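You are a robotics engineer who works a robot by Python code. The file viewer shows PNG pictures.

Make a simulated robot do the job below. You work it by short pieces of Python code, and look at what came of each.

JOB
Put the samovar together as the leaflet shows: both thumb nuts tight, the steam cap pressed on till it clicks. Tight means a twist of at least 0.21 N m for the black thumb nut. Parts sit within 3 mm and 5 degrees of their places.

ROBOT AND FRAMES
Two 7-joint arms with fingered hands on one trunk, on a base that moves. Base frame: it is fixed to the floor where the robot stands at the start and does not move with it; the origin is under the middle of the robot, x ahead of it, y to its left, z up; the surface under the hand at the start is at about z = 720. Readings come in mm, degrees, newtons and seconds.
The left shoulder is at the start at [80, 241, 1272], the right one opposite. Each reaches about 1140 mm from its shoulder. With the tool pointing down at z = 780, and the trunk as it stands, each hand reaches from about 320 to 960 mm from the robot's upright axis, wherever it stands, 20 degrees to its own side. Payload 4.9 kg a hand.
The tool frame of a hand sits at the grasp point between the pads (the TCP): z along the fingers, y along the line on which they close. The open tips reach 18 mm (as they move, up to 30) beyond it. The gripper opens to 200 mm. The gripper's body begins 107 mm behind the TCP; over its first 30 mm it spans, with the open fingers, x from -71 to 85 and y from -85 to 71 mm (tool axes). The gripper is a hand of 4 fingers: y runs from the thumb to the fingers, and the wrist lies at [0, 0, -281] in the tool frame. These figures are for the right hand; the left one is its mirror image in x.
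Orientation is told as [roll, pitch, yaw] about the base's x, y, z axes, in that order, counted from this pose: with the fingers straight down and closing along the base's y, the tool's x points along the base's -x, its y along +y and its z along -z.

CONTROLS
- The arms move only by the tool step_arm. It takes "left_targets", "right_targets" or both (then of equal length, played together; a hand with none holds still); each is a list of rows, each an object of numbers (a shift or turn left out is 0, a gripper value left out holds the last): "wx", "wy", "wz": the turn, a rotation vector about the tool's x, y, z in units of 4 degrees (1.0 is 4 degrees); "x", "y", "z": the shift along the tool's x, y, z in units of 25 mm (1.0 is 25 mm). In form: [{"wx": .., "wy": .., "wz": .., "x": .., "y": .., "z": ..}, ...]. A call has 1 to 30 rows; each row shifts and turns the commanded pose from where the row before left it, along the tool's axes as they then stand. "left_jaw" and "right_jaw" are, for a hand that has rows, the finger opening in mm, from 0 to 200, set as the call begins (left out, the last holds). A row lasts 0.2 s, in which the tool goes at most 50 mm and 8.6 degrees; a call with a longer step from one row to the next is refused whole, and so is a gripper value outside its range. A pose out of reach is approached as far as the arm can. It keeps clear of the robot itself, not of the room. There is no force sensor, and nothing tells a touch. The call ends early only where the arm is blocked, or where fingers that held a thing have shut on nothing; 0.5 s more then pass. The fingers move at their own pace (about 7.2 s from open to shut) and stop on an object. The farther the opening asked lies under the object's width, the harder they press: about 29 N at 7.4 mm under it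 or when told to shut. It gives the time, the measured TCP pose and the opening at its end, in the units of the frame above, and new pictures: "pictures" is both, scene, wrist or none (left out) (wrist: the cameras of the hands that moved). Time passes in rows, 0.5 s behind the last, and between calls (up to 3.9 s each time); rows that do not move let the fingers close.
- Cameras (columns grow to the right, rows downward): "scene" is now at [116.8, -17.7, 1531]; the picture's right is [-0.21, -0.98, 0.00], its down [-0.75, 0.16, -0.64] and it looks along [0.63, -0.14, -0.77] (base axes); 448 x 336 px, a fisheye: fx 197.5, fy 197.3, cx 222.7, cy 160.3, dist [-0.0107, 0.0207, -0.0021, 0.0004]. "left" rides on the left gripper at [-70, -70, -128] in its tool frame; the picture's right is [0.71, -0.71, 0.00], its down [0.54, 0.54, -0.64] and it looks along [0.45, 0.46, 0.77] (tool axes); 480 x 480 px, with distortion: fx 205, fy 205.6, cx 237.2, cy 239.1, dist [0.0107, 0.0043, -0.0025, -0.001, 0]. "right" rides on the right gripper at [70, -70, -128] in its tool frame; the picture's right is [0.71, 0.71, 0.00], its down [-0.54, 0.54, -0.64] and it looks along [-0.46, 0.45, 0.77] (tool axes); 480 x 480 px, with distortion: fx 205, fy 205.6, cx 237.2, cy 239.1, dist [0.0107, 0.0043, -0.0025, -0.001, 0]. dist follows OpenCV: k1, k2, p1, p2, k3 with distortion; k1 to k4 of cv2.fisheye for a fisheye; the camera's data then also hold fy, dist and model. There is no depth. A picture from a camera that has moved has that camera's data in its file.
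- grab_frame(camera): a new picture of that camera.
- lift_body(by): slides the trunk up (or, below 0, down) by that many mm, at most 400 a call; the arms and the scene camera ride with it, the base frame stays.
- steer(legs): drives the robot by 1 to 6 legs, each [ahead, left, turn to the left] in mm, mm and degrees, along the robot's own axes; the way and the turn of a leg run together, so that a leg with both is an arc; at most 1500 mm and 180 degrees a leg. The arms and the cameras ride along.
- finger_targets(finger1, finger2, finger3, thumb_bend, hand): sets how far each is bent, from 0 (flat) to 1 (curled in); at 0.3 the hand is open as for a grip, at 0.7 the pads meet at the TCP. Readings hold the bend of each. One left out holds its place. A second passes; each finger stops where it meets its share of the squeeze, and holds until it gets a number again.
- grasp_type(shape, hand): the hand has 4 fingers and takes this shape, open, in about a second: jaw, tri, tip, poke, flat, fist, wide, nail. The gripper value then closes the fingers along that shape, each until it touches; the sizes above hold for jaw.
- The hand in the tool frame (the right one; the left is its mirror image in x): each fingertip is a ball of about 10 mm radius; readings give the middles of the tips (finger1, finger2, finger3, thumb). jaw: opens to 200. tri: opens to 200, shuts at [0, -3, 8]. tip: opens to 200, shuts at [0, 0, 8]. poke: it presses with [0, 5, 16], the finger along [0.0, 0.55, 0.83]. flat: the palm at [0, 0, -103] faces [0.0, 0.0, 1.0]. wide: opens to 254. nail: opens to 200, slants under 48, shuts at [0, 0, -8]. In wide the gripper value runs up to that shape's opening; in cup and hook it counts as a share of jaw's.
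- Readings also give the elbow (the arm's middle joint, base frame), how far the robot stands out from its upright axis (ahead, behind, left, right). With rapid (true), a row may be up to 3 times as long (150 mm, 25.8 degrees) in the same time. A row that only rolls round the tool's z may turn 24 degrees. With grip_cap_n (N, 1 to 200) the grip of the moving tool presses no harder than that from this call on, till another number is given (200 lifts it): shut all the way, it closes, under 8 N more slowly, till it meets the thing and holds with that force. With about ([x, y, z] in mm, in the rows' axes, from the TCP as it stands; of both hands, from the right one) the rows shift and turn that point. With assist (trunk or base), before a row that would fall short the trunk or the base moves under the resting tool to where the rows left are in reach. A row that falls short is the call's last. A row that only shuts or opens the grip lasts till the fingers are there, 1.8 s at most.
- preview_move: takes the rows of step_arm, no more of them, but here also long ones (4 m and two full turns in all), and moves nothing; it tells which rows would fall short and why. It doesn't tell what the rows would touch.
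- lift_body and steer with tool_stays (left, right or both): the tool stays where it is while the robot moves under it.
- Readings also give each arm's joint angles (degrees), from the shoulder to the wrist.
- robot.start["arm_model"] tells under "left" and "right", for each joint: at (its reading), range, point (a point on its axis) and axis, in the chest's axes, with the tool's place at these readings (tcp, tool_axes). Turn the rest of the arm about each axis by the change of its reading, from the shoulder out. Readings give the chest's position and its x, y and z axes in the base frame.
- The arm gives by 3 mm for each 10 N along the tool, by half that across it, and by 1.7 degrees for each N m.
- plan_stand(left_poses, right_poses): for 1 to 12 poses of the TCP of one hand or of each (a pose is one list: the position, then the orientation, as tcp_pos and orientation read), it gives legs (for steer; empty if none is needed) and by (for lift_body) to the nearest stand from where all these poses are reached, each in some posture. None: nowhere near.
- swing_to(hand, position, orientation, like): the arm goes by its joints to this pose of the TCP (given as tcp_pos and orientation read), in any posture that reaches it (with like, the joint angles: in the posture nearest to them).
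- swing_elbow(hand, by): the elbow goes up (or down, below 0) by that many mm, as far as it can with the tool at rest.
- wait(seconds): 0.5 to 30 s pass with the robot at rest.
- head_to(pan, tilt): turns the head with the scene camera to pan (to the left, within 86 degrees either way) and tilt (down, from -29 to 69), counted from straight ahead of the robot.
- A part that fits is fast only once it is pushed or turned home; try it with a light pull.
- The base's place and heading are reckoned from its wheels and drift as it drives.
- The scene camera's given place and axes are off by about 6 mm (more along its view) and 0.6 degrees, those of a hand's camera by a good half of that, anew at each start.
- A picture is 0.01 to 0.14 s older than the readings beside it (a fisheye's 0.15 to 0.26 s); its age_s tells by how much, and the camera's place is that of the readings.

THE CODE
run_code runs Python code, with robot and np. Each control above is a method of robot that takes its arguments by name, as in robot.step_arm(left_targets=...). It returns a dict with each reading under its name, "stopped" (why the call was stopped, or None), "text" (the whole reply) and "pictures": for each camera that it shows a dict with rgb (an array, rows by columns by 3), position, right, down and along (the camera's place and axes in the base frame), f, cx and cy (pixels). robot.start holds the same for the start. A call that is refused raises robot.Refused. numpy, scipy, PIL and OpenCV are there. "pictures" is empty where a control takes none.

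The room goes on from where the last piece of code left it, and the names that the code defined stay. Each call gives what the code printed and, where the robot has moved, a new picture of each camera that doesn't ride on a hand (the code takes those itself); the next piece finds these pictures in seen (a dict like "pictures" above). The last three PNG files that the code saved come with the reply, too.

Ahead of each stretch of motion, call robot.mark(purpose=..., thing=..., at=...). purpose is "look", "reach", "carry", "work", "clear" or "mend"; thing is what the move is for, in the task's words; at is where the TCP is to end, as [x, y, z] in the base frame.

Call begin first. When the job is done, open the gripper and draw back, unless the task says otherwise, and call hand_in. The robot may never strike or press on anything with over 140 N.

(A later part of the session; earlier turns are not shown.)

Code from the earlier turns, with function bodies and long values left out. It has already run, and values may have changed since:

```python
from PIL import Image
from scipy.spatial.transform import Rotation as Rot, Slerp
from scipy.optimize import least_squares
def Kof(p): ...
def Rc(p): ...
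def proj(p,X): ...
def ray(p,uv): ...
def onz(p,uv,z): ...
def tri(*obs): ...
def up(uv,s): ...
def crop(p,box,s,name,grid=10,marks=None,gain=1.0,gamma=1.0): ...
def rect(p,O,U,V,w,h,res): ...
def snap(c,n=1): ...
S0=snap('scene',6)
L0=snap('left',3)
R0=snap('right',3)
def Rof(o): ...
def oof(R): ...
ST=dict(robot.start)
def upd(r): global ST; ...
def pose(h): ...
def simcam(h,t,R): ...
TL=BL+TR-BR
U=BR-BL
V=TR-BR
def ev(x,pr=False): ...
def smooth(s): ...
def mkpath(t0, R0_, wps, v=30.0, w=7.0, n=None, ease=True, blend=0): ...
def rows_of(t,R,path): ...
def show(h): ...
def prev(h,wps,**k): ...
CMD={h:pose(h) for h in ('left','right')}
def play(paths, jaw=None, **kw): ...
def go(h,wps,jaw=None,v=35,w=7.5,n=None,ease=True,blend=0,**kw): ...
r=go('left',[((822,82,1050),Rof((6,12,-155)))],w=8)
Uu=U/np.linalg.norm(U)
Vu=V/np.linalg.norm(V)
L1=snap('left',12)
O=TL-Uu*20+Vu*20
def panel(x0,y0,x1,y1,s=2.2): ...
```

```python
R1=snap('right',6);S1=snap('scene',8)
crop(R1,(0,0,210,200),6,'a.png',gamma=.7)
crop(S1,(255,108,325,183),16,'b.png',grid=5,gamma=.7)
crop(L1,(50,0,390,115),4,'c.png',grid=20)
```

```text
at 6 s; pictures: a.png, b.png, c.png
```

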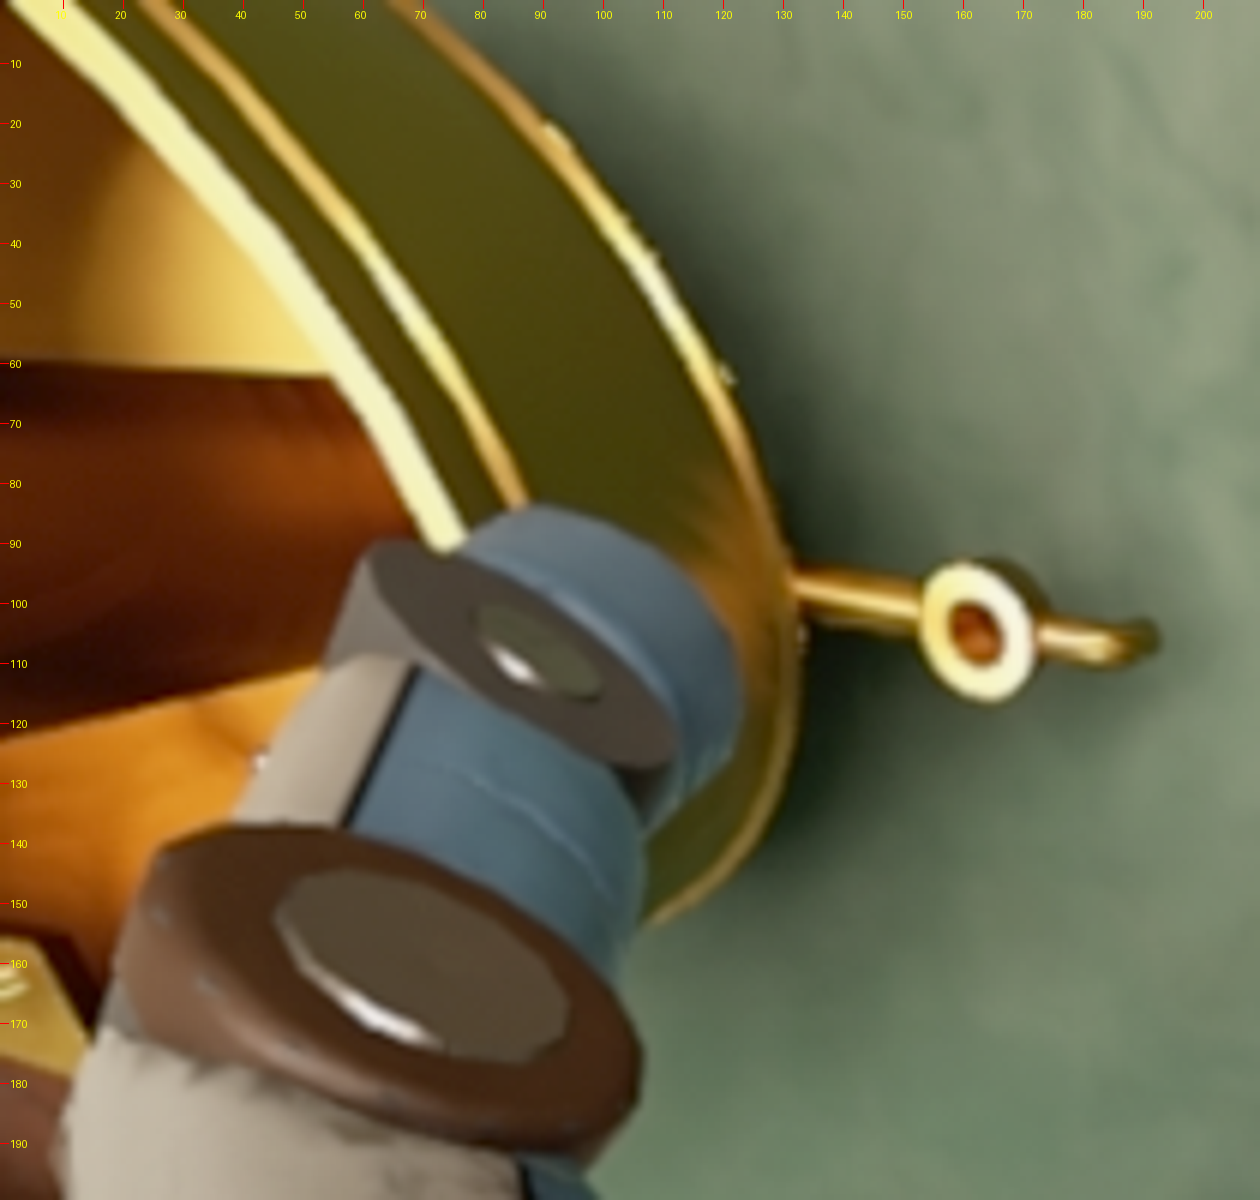

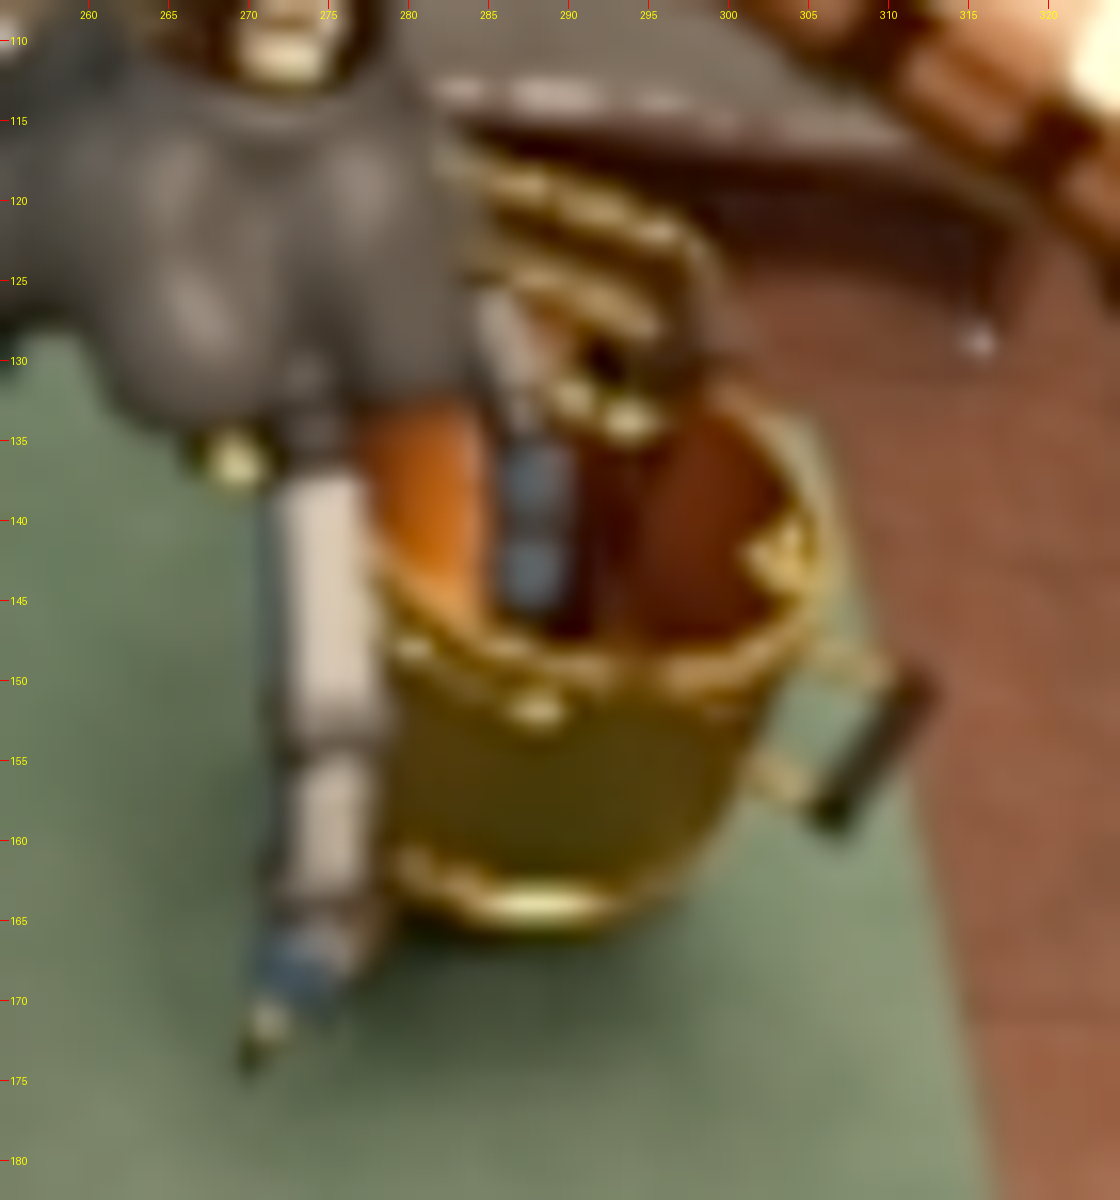

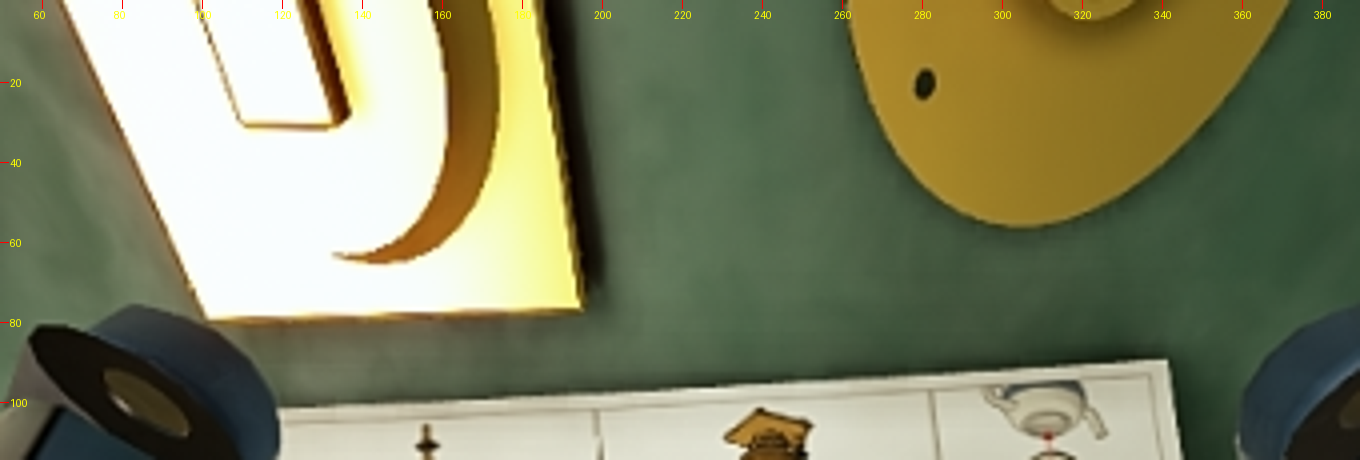

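```python
PICS={'S0':('scene',S0),'S1':('scene',S1),'L0':('left',L0),'L1':('left',L1),'R0':('right',R0),'R1':('right',R1)}
PAR={};PRI={};OBS={}
def par(name,val,sig=1e3):
    val=np.atleast_1d(np.array(val,float));PAR[name]=val.copy();PRI[name]=(val.copy(),np.ones(len(val))*sig)
par('cam_scene',np.zeros(6),np.array([4,4,7,.4,.4,.4]))
for h in ('left','right'): par('cam_'+h,np.zeros(6),np.array([2.2,2.2,4,.25,.25,.25]))
def addpic(n,c,p):
    PICS[n]=(c,p);par('pic_'+n,np.zeros(6),np.array([.5,.5,.5,.08,.08,.08]))
for n,(c,p) in list(PICS.items()): addpic(n,c,p)
def corr(p,d):
    q=dict(p);M=Rc(p);q['position']=p['position']+d[:3]@M
    q['right'],q['down'],q['along']=Rot.from_rotvec(np.radians(d[3:])).as_matrix()@M
    return q
def C(n,Q=None):
    Q=Q or PAR;c,p=PICS[n];return corr(p,Q['cam_'+c]+Q['pic_'+n])
def opt(pic,fn,uv,sig=.6,key=None): OBS[key or (pic,'p',str(uv))]=('p',pic,fn if callable(fn) else (lambda Q,n=fn:Q[n]),np.array(uv,float),sig)
def ocirc(pic,fn,uv,sig=.6,key=None): OBS[key or (pic,'c',str(np.array(uv)[0]))]=('c',pic,fn,np.array(uv,float).reshape(-1,2),sig)
def circ(c,n=90):
    a=np.linspace(0,2*np.pi,n,endpoint=False);return np.c_[c[0]+c[3]*np.cos(a),c[1]+c[3]*np.sin(a),np.full(n,c[2])]
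def cres(p,c,uv):
    X=np.atleast_2d(onz(p,uv,c[2]));a=np.arctan2(X[:,1]-c[1],X[:,0]-c[0])
    f=lambda a:proj(p,np.c_[c[0]+c[3]*np.cos(a),c[1]+c[3]*np.sin(a),np.full(len(a),c[2])])
    for it in range(3):
        u=f(a);t=(f(a+1e-3)-u)/1e-3;a=a+np.clip(((uv-u)*t).sum(1)/(t*t).sum(1),-.3,.3)
    t/=np.linalg.norm(t,axis=1)[:,None]
    return (uv-u)[:,0]*t[:,1]-(uv-u)[:,1]*t[:,0]
def ores(o,Q,cams):
    k,pic,fn,uv,sig=o
    if k=='f': return np.atleast_1d(fn(Q))/sig
    if pic not in cams: cams[pic]=C(pic,Q)
    if k=='p': return (proj(cams[pic],fn(Q))-uv).ravel()/sig
    if k=='c': return cres(cams[pic],fn(Q),uv)/sig
    if k=='g': return np.atleast_1d(fn(Q,cams[pic],uv))/sig
class Tr(dict):
    def __getitem__(s,k): s.used.add(k);return dict.__getitem__(s,k)
SIG={}
def solve(pr=(),thr=2.5):
    names=list(PAR);ix={};i=0
    for n in names: ix[n]=slice(i,i+len(PAR[n]));i+=len(PAR[n])
    N=i;x0=np.concatenate([PAR[n] for n in names]);m=np.concatenate([PRI[n][0] for n in names]);s=np.concatenate([PRI[n][1] for n in names])
    obs=list(OBS.values());dep={n:[] for n in names};sl=[];j=0
    for k,o in enumerate(obs):
        T=Tr(PAR);T.used=set();l=len(ores(o,T,{}));sl.append(slice(j,j+l));j+=l
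        for n in T.used: dep[n].append(k)
    un=lambda x:{n:x[ix[n]] for n in names}
    def f(x):
        Q=un(x);cams={};return np.concatenate([ores(o,Q,cams) for o in obs]+[(x-m)/s])
    def jac(x):
        f0=f(x);J=np.zeros((len(f0),N));J[j:]=np.diag(1/s);Q=un(x);base={}
        for n in names:
            for a in range(len(PAR[n])):
                Q2=dict(Q);v=Q[n].copy();v[a]+=1e-3;Q2[n]=v;cams={} if n[:4] in('cam_','pic_') else base
                for k in dep[n]: J[sl[k],ix[n].start+a]=(ores(obs[k],Q2,cams)-f0[sl[k]])/1e-3
        return J
    r=least_squares(f,x0,jac,loss='soft_l1',f_scale=2,max_nfev=25,x_scale='jac')
    cov=np.linalg.inv(r.jac.T@r.jac);sd_=np.sqrt(np.diag(cov))
    for n in names: PAR[n]=r.x[ix[n]].copy();SIG[n]=sd_[ix[n]]
    for (key,o),q in zip(OBS.items(),sl):
        e=r.fun[q]
        if np.abs(e).max()>thr: print(' res',key,(e*o[4]).round(1)[:14])
    print('rms',np.sqrt(np.mean(r.fun[:j]**2)).round(2))
    for n in pr: print(n,np.round(PAR[n],2).tolist(),'+-',np.round(SIG[n],2).tolist())
def rz(a): a=np.radians(a);return np.array([[np.cos(a),-np.sin(a),0],[np.sin(a),np.cos(a),0],[0,0,1]])
def cp(uv,box,s): return up(uv,s)+np.array(box[:2])
par('zt',720,3)
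par('base',[700,10,-17]) # x,y,yaw
par('basedim',[75,735]) # half, ztop
bc=lambda sx,sy:(lambda Q:np.r_[Q['base'][:2],0]+rz(Q['base'][2])@np.array([sx*Q['basedim'][0],sy*Q['basedim'][0],Q['basedim'][1]]))
opt('S0',bc(1,-1),(209,166.3));opt('S0',bc(-1,-1),(204.5,190.7));opt('S0',bc(-1,1),(174,187.7));opt('S0',bc(1,1),(180.6,164.4))
opt('R0',bc(1,-1),(257.5,248));opt('R0',bc(-1,-1),(319,229),1);opt('R0',bc(-1,1),up((657,536),2),1);opt('R0',bc(1,1),(276.5,281.2))
opt('L1',bc(1,-1),(101,78.7));opt('L1',bc(1,1),(194.5,76.7));opt('L0',bc(-1,1),up((721,168),2))
ont=lambda n,dz=0:(lambda Q:np.r_[Q[n],Q['zt'][0]+dz])
par('lBL',[905,290]);par('lBR',[775,-107]);par('tc',[680,468]);par('lTL',TL)
opt('S0',ont('lBL',2),(140.5,158.2));opt('R0',ont('lBL',2),(289.6,319.5));opt('L0',ont('lBL',2),up((346,88),2));opt('L1',ont('lBL',2),(341.5,89.5))
opt('S0',ont('lBR',2),(212.7,163.8));opt('R0',ont('lBR',2),(241.5,243))
opt('S0',ont('tc'),(109.5,195));opt('L0',ont('tc'),up((414,403),2))
opt('S0','lTL',(138.6,105));opt('L1','lTL',up((733,509),2))
par('lid',[750,260]);par('lidrim',[725,80]);par('lidh1',[790,200,730]);par('lidtop',[760,22])
lr=lambda Q:np.r_[Q['lid'],Q['lidrim']]
ocirc('L0',lr,up([(503,93),(411,200),(495,309),(590,195),(440,125),(563,125),(560,276),(432,272)],2),.8)
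ocirc('L1',lr,cp([(848,10),(880,130),(940,203),(1020,228),(1120,197),(1210,115),(1283,10)],(50,0),4))
ocirc('S0',lr,cp([(400,632),(500,720),(330,870),(234,770),(290,670),(455,820)],(105,95),9))
opt('L0','lidh1',up((532.5,131.5),2));opt('L1','lidh1',cp((925,84),(50,0),4))
opt('L0',lambda Q:np.r_[Q['lid'],Q['lidtop'][0]],up((499,220),2),1);opt('S0',lambda Q:np.r_[Q['lid'],Q['lidtop'][0]],(143.7,174.5),1)
# body
par('body',[700,-480,-25]);par('brim',[880,80]);par('bbead',[800,84]);par('btap',[118,780]);par('bchim',[925,22])
bci=lambda n,b='body':(lambda Q:np.r_[Q[b][:2],Q[n]])
ocirc('R1',bci('brim'),up([(40,5),(180,135),(300,290),(380,420),(440,530)],6),1)
ocirc('S1',bci('brim'),cp([(378,560),(440,620),(505,650),(590,668),(700,672),(790,630),(822,550),(795,450),(735,398)],(255,108),16))
ocirc('R1',bci('bbead'),up([(420,0),(560,130),(680,295),(750,450),(798,600),(795,740),(745,850),(660,918)],6),1)
ocirc('S1',bci('bbead'),cp([(420,912),(540,940),(650,905),(715,840)],(255,108),16))
opt('R1',lambda Q:np.r_[Q['body'][:2],0]+rz(Q['body'][2])@np.array([-Q['btap'][0],0,Q['btap'][1]]),up((977,632),6))
PRI['btap']=(np.array([118,780.]),np.array([5,50.]))
opt('S1',lambda Q:np.r_[Q['body'][:2],Q['bchim'][0]],(293.5,130.5),1)
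solve(['cam_scene','cam_left','cam_right','zt','base','basedim','lid','lidrim','lidtop','lidh1','body','brim','bbead','btap','bchim','lBL','lBR','lTL'])
```

```text
rms 0.59
cam_scene [0.6, -1.18, -1.64, -0.2, -0.65, -0.64] +- [3.65, 3.48, 5.02, 0.22, 0.22, 0.25]
cam_left [-0.33, 3.24, 3.23, 0.19, -0.05, 0.09] +- [1.53, 2.19, 2.48, 0.23, 0.19, 0.19]
cam_right [0.13, -0.57, 5.07, -0.02, -0.07, 0.08] +- [1.81, 1.92, 3.47, 0.18, 0.18, 0.23]
zt [719.76] +- [2.47]
base [699.75, 1.19, -19.74] +- [1.05, 1.16, 0.34]
basedim [72.63, 742.69] +- [0.5, 2.46]
lid [761.76, 250.15] +- [0.91, 1.0]
lidrim [723.16, 82.81] +- [3.38, 0.76]
lidtop [746.4, 22.0] +- [6.98, 1000.0]
lidh1 [785.58, 189.93, 723.56] +- [0.93, 0.88, 4.91]
body [717.16, -513.5, -55.95] +- [5.89, 5.85, 1.89]
brim [885.3, 82.93] +- [8.95, 2.1]
bbead [772.52, 86.33] +- [9.85, 2.85]
btap [119.13, 747.98] +- [4.82, 27.81]
bchim [936.74, 22.0] +- [10.61, 1000.0]
lBL [911.21, 279.98] +- [1.33, 1.26]
lBR [773.94, -118.33] +- [2.28, 2.33]
lTL [1039.12, 226.59, 991.43] +- [37.18, 12.13, 18.8]
at 6 s; pictures: none, as the robot has not moved
```

```python
def toolcam(h):
    return simcam(h,np.zeros(3),np.eye(3))
p=toolcam('left')
for uv in [(127,298),(175,198)]:
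    v=ray(p,up(uv,2))
    for yy in (-10,-12): print(uv,p['position']+v*(yy-p['position'][1])/v[1])
prev('right',[((717,-513,1020),Rof((0,0,-101)))])
prev('right',[((717,-513,1020),Rof((0,0,-101))),((717,-513,925),None),((717,-513,1020),None),((700,0,1020),Rof((0,0,-65)))],v=100,w=20)
```

```text
(127, 298) [-97.1 -10.  -51.6]
(127, 298) [-96.2 -12.  -54.1]
(175, 198) [-111.4  -10.    -9.1]
(175, 198) [-110.   -12.   -13.1]
17 every row is in reach
right fingertips at the last pose, as now bent (base frame): [[736.0, -405.0, 1012.0], [822.0, -533.0, 1012.0], [695.0, -619.0, 1012.0], [607.0, -491.0, 1012.0]]
15 every row is in reach
right fingertips at the last pose, as now bent (base frame): [[653.0, 100.0, 1011.0], [797.0, 47.0, 1011.0], [745.0, -98.0, 1012.0], [599.0, -46.0, 1011.0]]
at 6 s; pictures: scene
```

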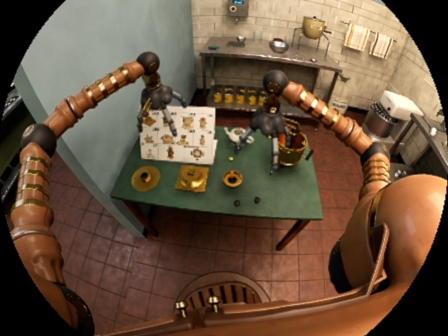

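```python
def go2(wl,wr,jaw=None,v=35,w=7.5,blend=0,**kw):
    n=max(len(mkpath(*CMD['left'],wl,v=v,w=w)),len(mkpath(*CMD['right'],wr,v=v,w=w)))
    return play({'left':mkpath(*CMD['left'],wl,n=n,v=v,w=w,blend=blend),'right':mkpath(*CMD['right'],wr,n=n,v=v,w=w,blend=blend)},jaw=jaw,**kw)
def D(yaw): return Rof((0,0,yaw))
robot.mark(purpose='reach',thing='samovar body',at=[717,-513,1000])
r=go2([((762,250,910),D(121))],[((717,-513,1000),D(-101))])
def take(n,c,k=5):
    p=snap(c,k);addpic(n,c,p);POSE[n]={h:pose(h) for h in('left','right')};globals()[n]=p;return p
POSE={}
take('L2','left');take('R2','right');take('S2','scene')
crop(L2,(0,0,480,400),3,'a.png',grid=20)
crop(R2,(0,0,480,400),3,'b.png',grid=20)
crop(S2,(200,100,335,225),8,'c.png')
```

```text
left t 9.7 pos [760.2, 252.1, 912.0] ori [0.1, 0.1, 121.4] w 200.0 q [43.0, 84.4, -93.4, 87.5, 84.5, -86.0, -103.8] elb [434.7, 515.0, 1226.3] stop None
   err [-1.8  2.1  2. ] [-0.1  0.   0.4]
right t 9.7 pos [715.7, -513.6, 1001.7] ori [0.1, 0.2, -101.0] w 199.9 q [63.9, 82.8, -79.8, 86.2, 82.0, -99.1, 32.0] elb [312.3, -622.9, 1225.6] stop None
   err [-1.3 -0.6  1.7] [ 0.2 -0.1 -0. ]
at 10 s; pictures: scene, a.png, b.png, c.png
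```

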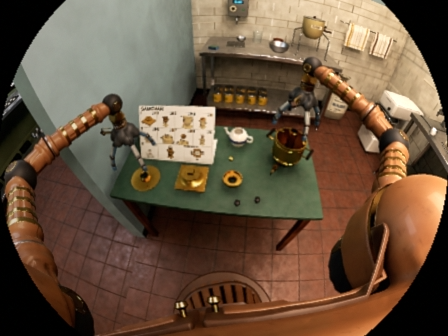

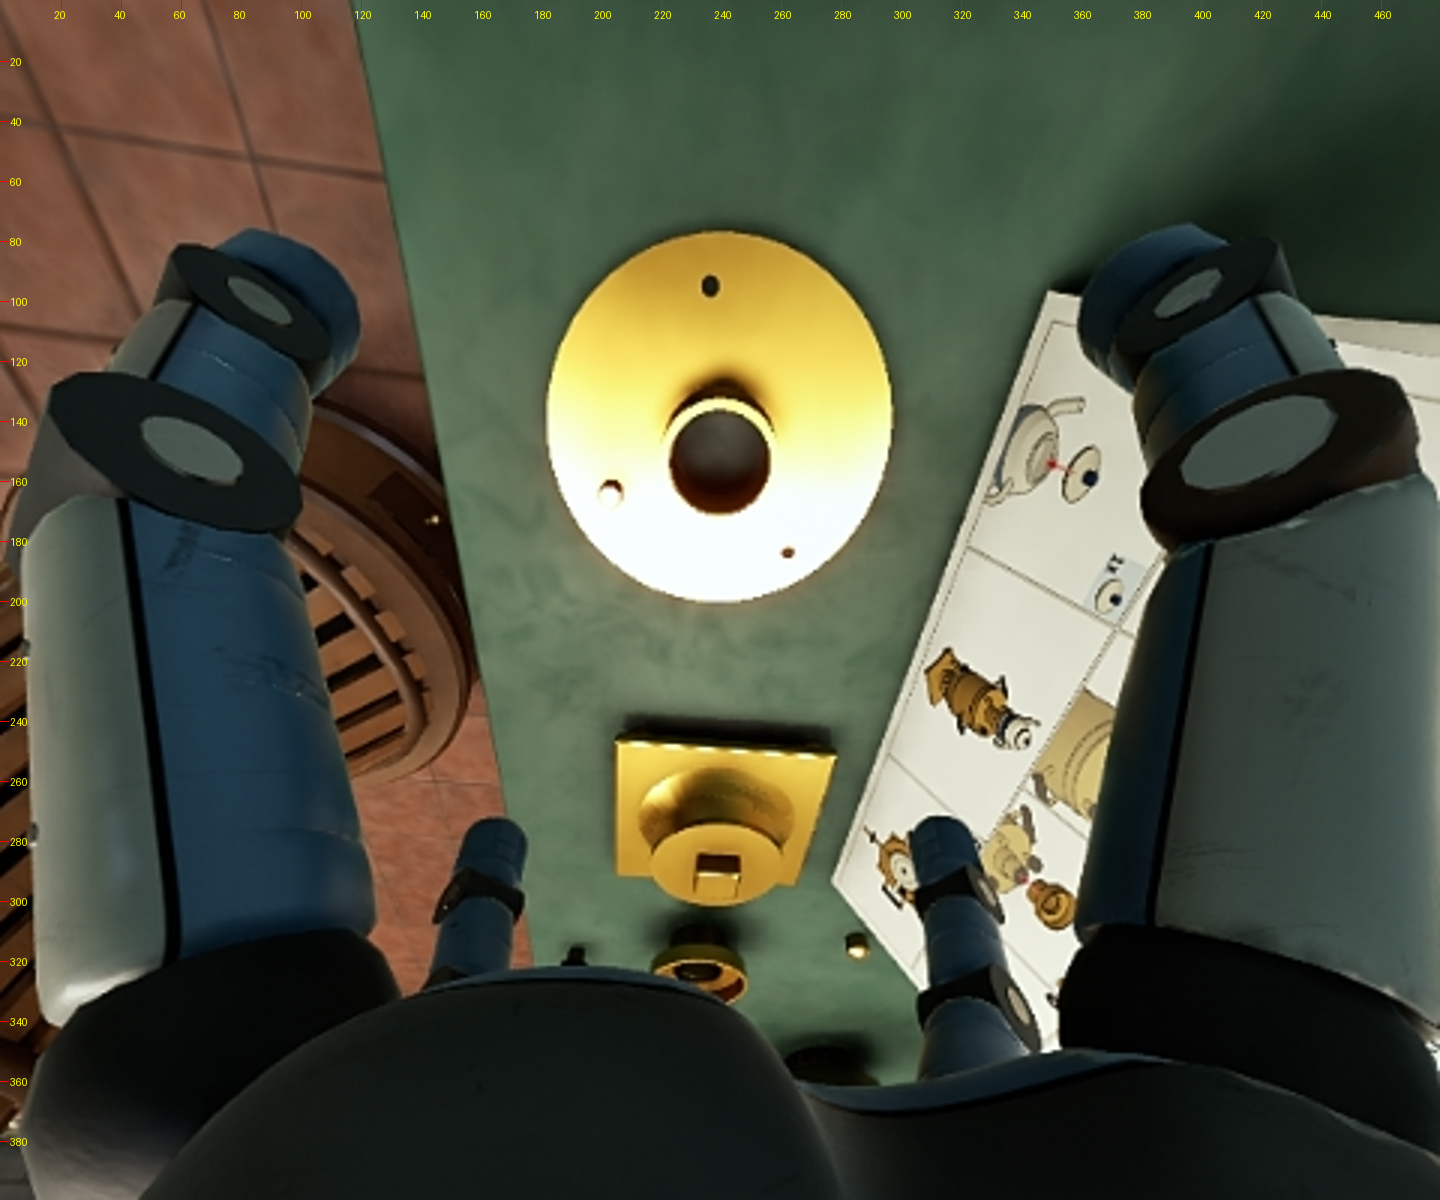

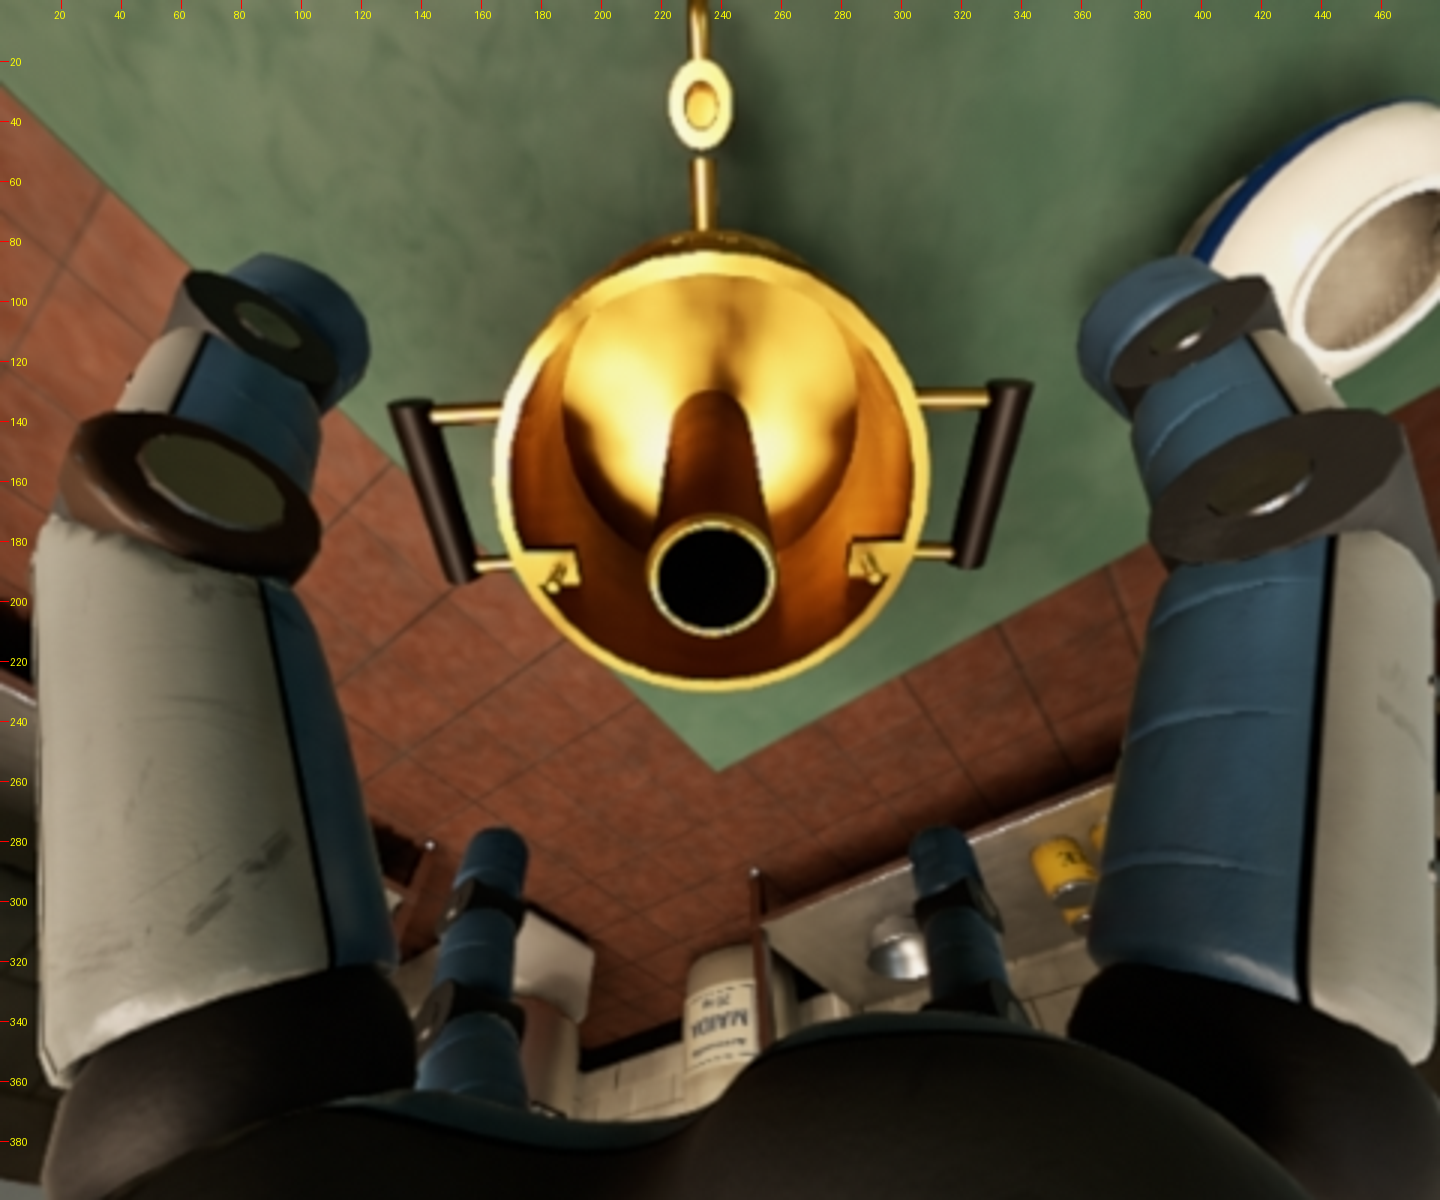

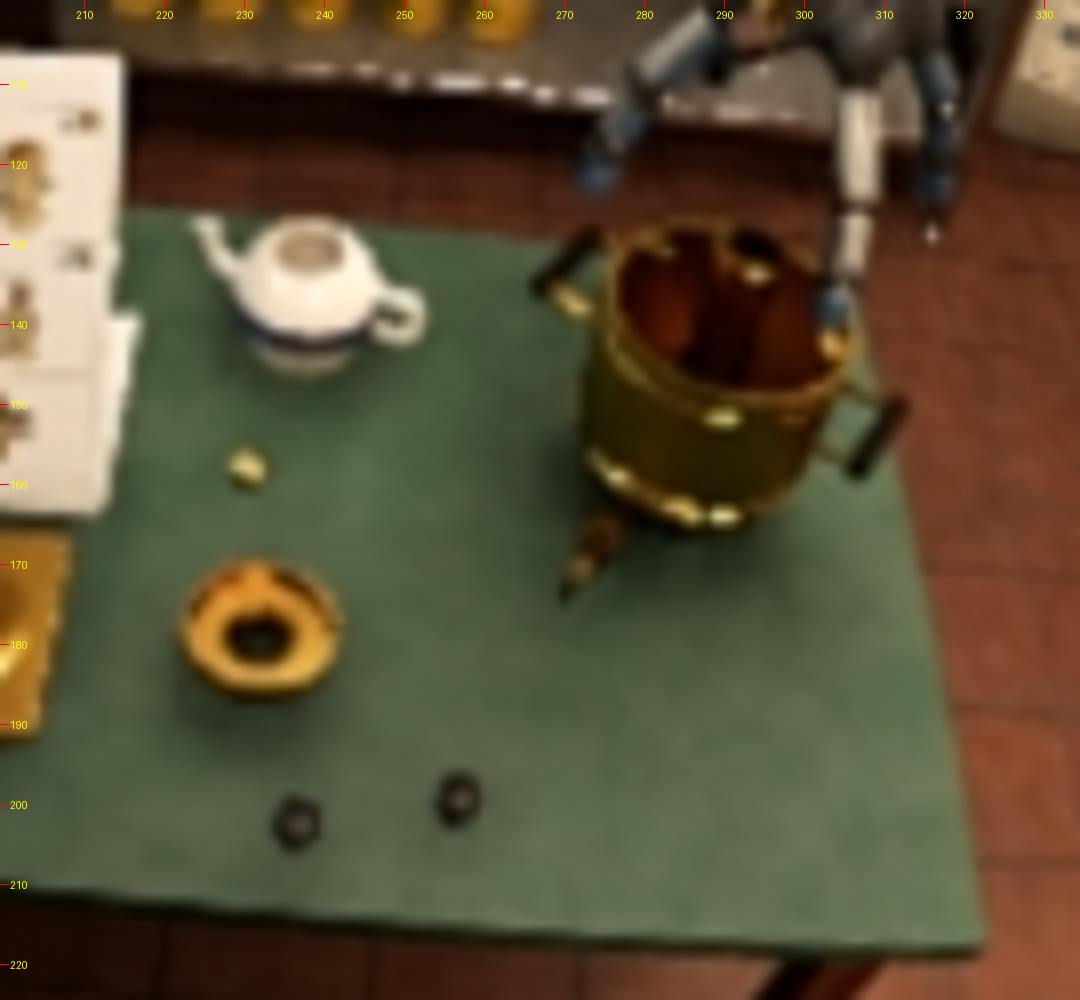

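```python
crop(L2,(195,232,295,312),13,'a.png',grid=5)
crop(R2,(120,10,350,240),6,'b.png',grid=10)
crop(R0,(250,215,345,295),13,'c.png',grid=5)
```

```text
at 10 s; pictures: a.png, b.png, c.png
```

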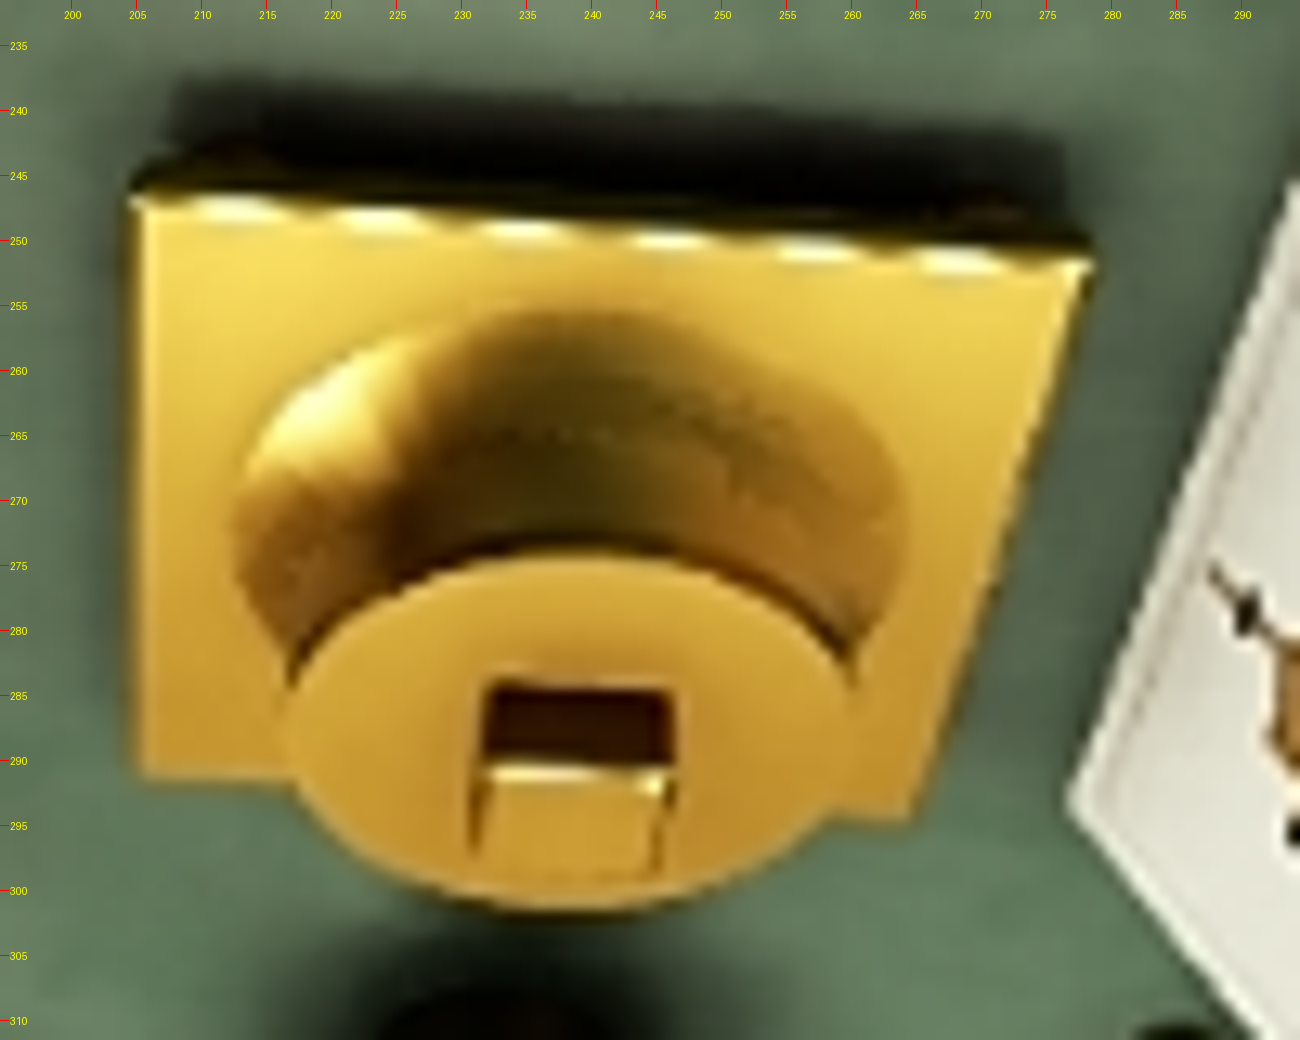

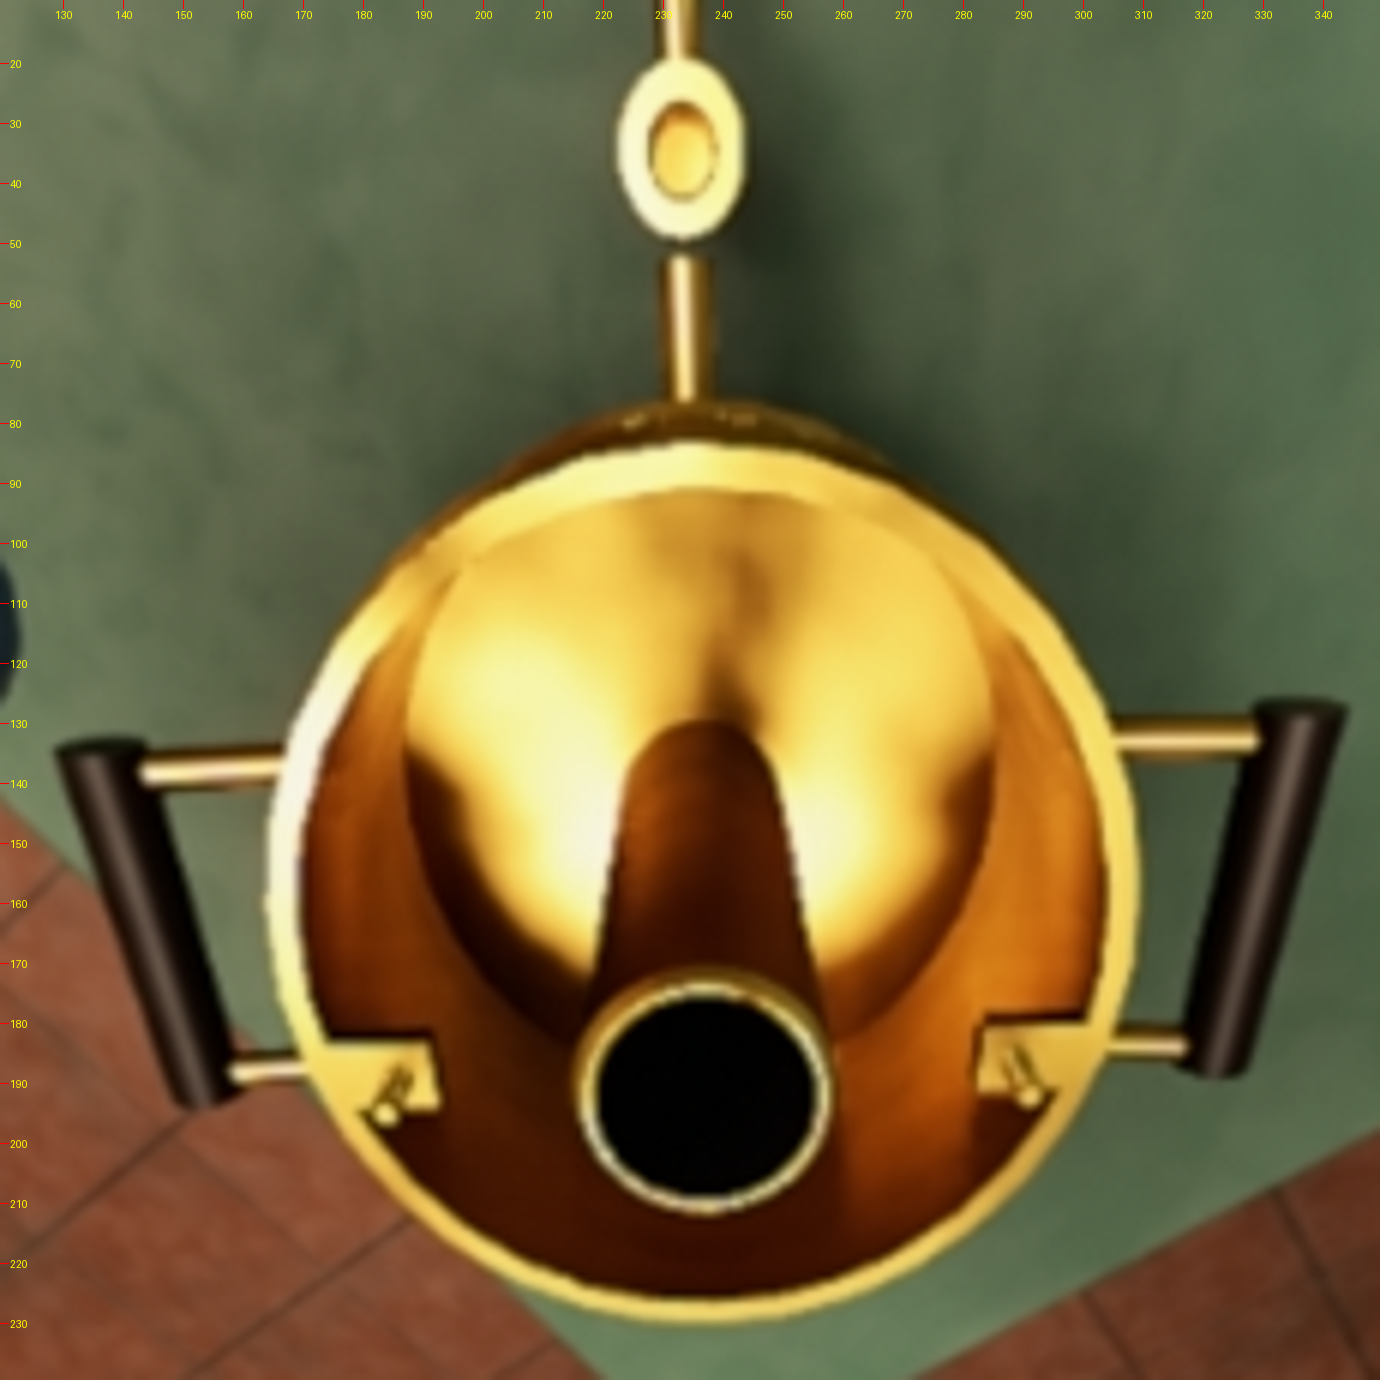

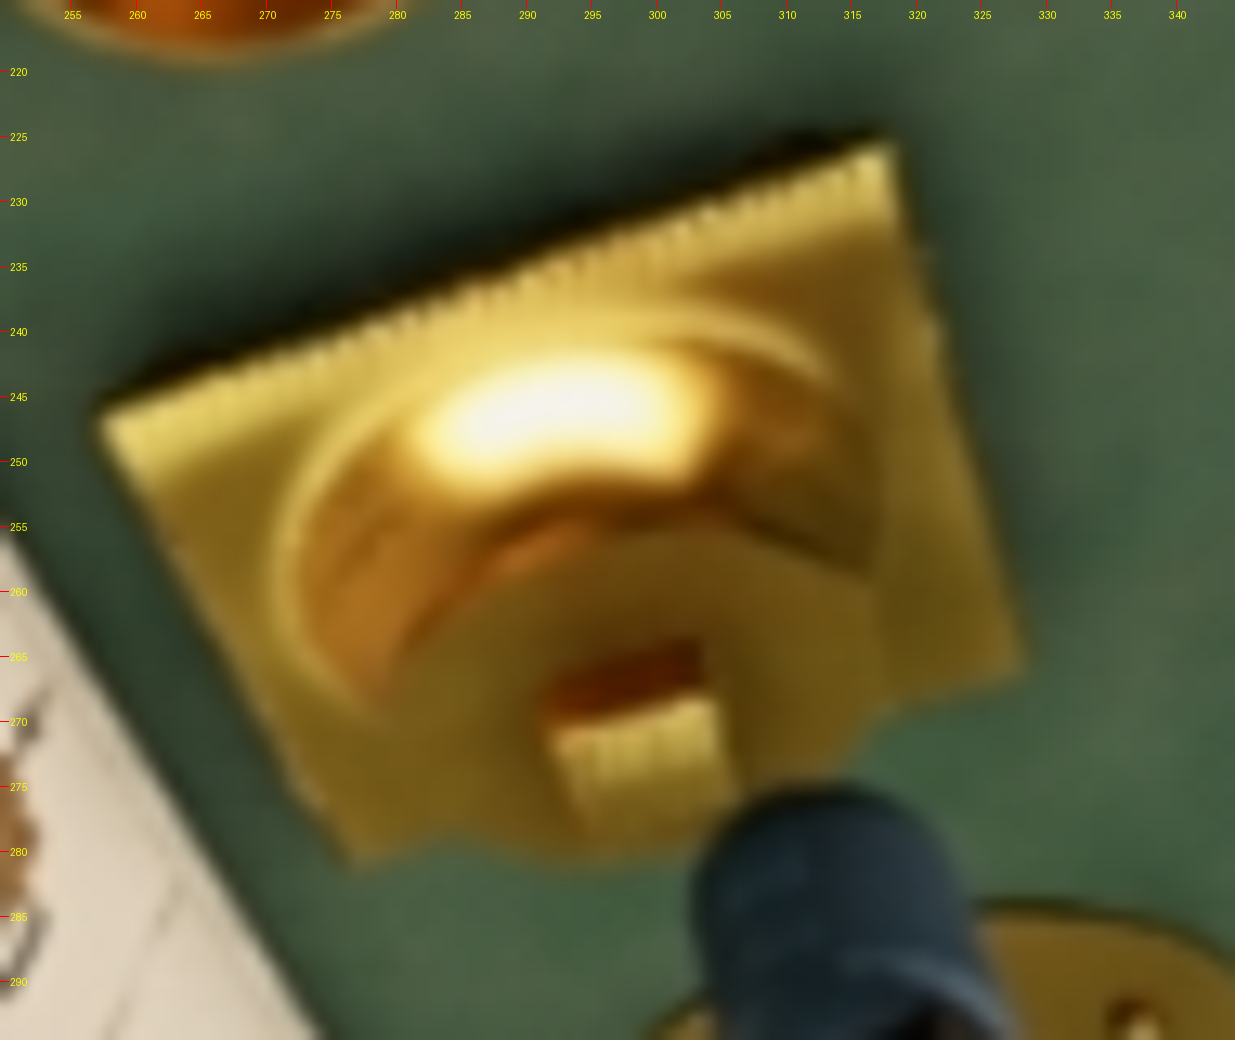

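```python
for k in list(OBS):
    if k[0]=='R0' and k[2] in (str((257.5,248)),str((319,229))): del OBS[k]
def bp(b,f): return lambda Q:np.r_[Q[b][:2],0]+rz(Q[b][2])@np.array(f(Q),float)
par('ped',[780,42]);par('peg',[14,795])
A=lambda uv:cp(uv,(195,232),13)
opt('L2',bc(-1,1),A((133,199)),.4);opt('L2',bc(1,1),A((1093,264)),.4);opt('L2',bc(-1,-1),A((137,781)),.4);opt('L2',bc(1,-1),A((912,823)),.4)
opt('L2',ont('lBR',2),A((1064,803)));opt('L2',ont('lBL',2),up((1048,290),3))
ocirc('L2',bci('ped','base'),A([(300,685),(400,590),(570,551),(740,592),(843,680),(820,820),(700,893),(560,912),(420,885),(310,805)]),.4)
pg=lambda sx,sy,top:bp('base',lambda Q:(sx*Q['peg'][0],sy*Q['peg'][0],Q['peg'][1] if top else Q['ped'][0]))
opt('L2',pg(-1,1,0),A((484,679)),.4);opt('L2',pg(1,1,0),A((675,690)),.4);opt('L2',pg(-1,1,1),A((481,761)),.4);opt('L2',pg(1,1,1),A((677,772)),.4)
A=lambda uv:cp(uv,(250,215),13)
opt('R0',pg(1,-1,0),A((542,680)));opt('R0',pg(-1,-1,0),A((700,637)));opt('R0',pg(1,-1,1),A((550,737)));opt('R0',pg(-1,-1,1),A((712,694)))
opt('R0',bc(1,-1),A((97,425)),.8);opt('R0',bc(-1,-1),A((892,148)),.8)
A=lambda uv:cp(uv,(120,10),6)
par('brimw',[2.5],1)
bro=lambda s,b='body':(lambda Q:np.r_[Q[b][:2],Q['brim'][0],Q['brim'][1]+s*Q['brimw'][0]])
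ocirc('R2',bro(1),A([(690,443),(520,485),(350,630),(266,900),(345,1140),(520,1285),(710,1323),(900,1275),(1060,1130),(1140,890),(1060,630),(890,483)]),.5)
ocirc('R2',bro(-1),A([(690,488),(300,900),(390,1148),(710,1299),(1010,1150),(1106,890),(1030,655),(372,665)]),.5)
ocirc('R2',bci('bchim'),A([(704,989),(588,1098),(705,1205),(823,1095),(622,1020),(787,1018),(624,1174),(789,1171)]),.4)
ocirc('R2',bci('bbead'),A([(690,398),(560,430),(820,422)]),.7)
tapf=lambda b:bp(b,lambda Q:(-Q['btap'][0],0,Q['btap'][1]))
opt('R2',tapf('body'),A((682,149)),.4)
par('stud',[18,62,905])
studf=lambda b,s:bp(b,lambda Q:(Q['stud'][0],s*Q['stud'][1],Q['stud'][2]))
opt('R2',studf('body',-1),A((386,1113)),.4);opt('R2',studf('body',1),A((1030,1096)),.4)
par('hand',[36,120,860])
hf=lambda b,sx,sy:bp(b,lambda Q:(sx*Q['hand'][0],sy*Q['hand'][1],Q['hand'][2]))
opt('R2',hf('body',-1,-1),A((100,749)));opt('R2',hf('body',-1,1),A((1302,709)));opt('R2',hf('body',1,-1),A((208,1092)),1);opt('R2',hf('body',1,1),A((1211,1063)),1)
A=lambda uv:cp(uv,(200,100),8)
opt('S2',hf('body',-1,-1),A((850,472)));opt('S2',hf('body',1,-1),A((898,402)));opt('S2',hf('body',-1,1),A((540,290)));opt('S2',hf('body',1,1),A((594,232)),1)
opt('S2',tapf('body'),A((596,537)),1)
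par('tc2',[890,-740]);opt('R2',ont('tc2'),up((717,772),3))
opt('S2',ont('lBR',2),A((103,518)));opt('S2',bc(1,-1),A((74,535)));opt('S2',bc(-1,-1),A((40,732)))
# lid
A=lambda uv:up(uv,3)
ocirc('L2',lr,A([(720,231),(546,418),(718,602),(893,418),(597,286),(843,286),(596,548),(841,549)]),.5)
par('lidyaw',[10]);par('lidh',[18,62,730]);par('vent',[55,740])
lp=lambda f:(lambda Q:np.r_[Q['lid'],0]+rz(Q['lidyaw'][0])@np.array(f(Q),float))
lh=lambda s:lp(lambda Q:(Q['lidh'][0],s*Q['lidh'][1],Q['lidh'][2]))
opt('L0',lh(-1),up((532.5,131.5),2));opt('L1',lh(-1),cp((925,84),(50,0),4));opt('L2',lh(-1),A((788,552.5)),.4)
opt('L0',lh(1),up((444,261.5),2));opt('L2',lh(1),A((710,286)),.4)
lv=lp(lambda Q:(-Q['vent'][0],0,Q['vent'][1]))
opt('L0',lv,up((543.5,262),2));opt('L2',lv,A((610,495)))
ocirc('L2',lambda Q:np.r_[Q['lid'],Q['lidtop']],A([(720,409),(669,463),(720,515),(771,462)]),.5)
# fingertips
par('tipr',[10],.5);par('tip',[109.7,8],.4)
def tipobs(pic,h,d,uv,sig):
    def f(Q,cam,uv):
        c=corr(toolcam(h),Q['cam_'+h]);X=np.array([d[0]*Q['tip'][0],d[1]*Q['tip'][0],Q['tip'][1]])
        return np.linalg.norm(np.cross(X-c['position'],np.atleast_2d(ray(c,uv))),axis=1)-Q['tipr'][0]
    OBS[(pic,'tip',str(d))]=('g',pic,f,np.array(uv,float),sig)
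KEYS=['cam_scene','cam_left','cam_right','zt','base','basedim','ped','peg','lid','lidyaw','lidrim','lidtop','lidh','vent','body','brim','brimw','bbead','btap','bchim','stud','hand']
solve(KEYS)
ims=[]
for h,p in (('left',L2),('right',R2)):
    c=corr(toolcam(h),PAR['cam_'+h]);c['rgb']=p['rgb'];ms=[]
    for d in [(1,0),(0,1),(-1,0),(0,-1)]:
        X=np.array([d[0]*109.7,d[1]*109.7,8]);v=X-c['position'];v/=np.linalg.norm(v);a=np.cross(v,[0,0,1]);a/=np.linalg.norm(a);b=np.cross(v,a)
        ms.append([X+10*(np.cos(t)*a+np.sin(t)*b) for t in np.linspace(0,6.28,40)])
    crop(c,(20,60,460,320),3,h+'.png',grid=20,marks=ms)
```

```text
rms 0.56
cam_scene [0.24, -1.11, -4.87, -0.19, -0.71, -0.66] +- [3.58, 3.43, 3.21, 0.21, 0.2, 0.19]
cam_left [-0.71, 2.56, 4.3, 0.13, -0.06, 0.0] +- [1.16, 1.62, 1.69, 0.15, 0.16, 0.14]
cam_right [-1.38, -1.4, 5.02, -0.06, -0.11, -0.01] +- [1.18, 1.64, 1.82, 0.16, 0.13, 0.14]
zt [719.97] +- [2.1]
base [699.59, -0.08, -19.39] +- [0.78, 0.91, 0.23]
basedim [73.54, 739.47] +- [0.32, 2.04]
ped [780.21, 45.8] +- [2.0, 0.4]
peg [14.9, 794.8] +- [0.33, 2.04]
lid [761.57, 249.79] +- [0.59, 0.55]
lidyaw [5.89] +- [0.31]
lidrim [723.94, 82.87] +- [2.33, 0.43]
lidtop [744.55, 23.55] +- [2.64, 0.36]
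lidh [17.8, 62.6, 723.33] +- [0.41, 0.41, 2.52]
vent [58.07, 729.54] +- [1.15, 3.76]
body [716.7, -515.12, -54.26] +- [1.73, 1.13, 0.21]
brim [884.45, 82.09] +- [3.54, 0.94]
brimw [3.02] +- [0.13]
bbead [774.06, 86.82] +- [4.9, 1.1]
btap [125.26, 770.57] +- [1.46, 5.14]
bchim [935.97, 19.8] +- [3.18, 0.28]
stud [16.56, 63.35, 904.75] +- [26.36, 14.61, 50.89]
hand [37.64, 120.4, 851.29] +- [0.63, 1.44, 3.94]
at 10 s; pictures: left.png, right.png
```

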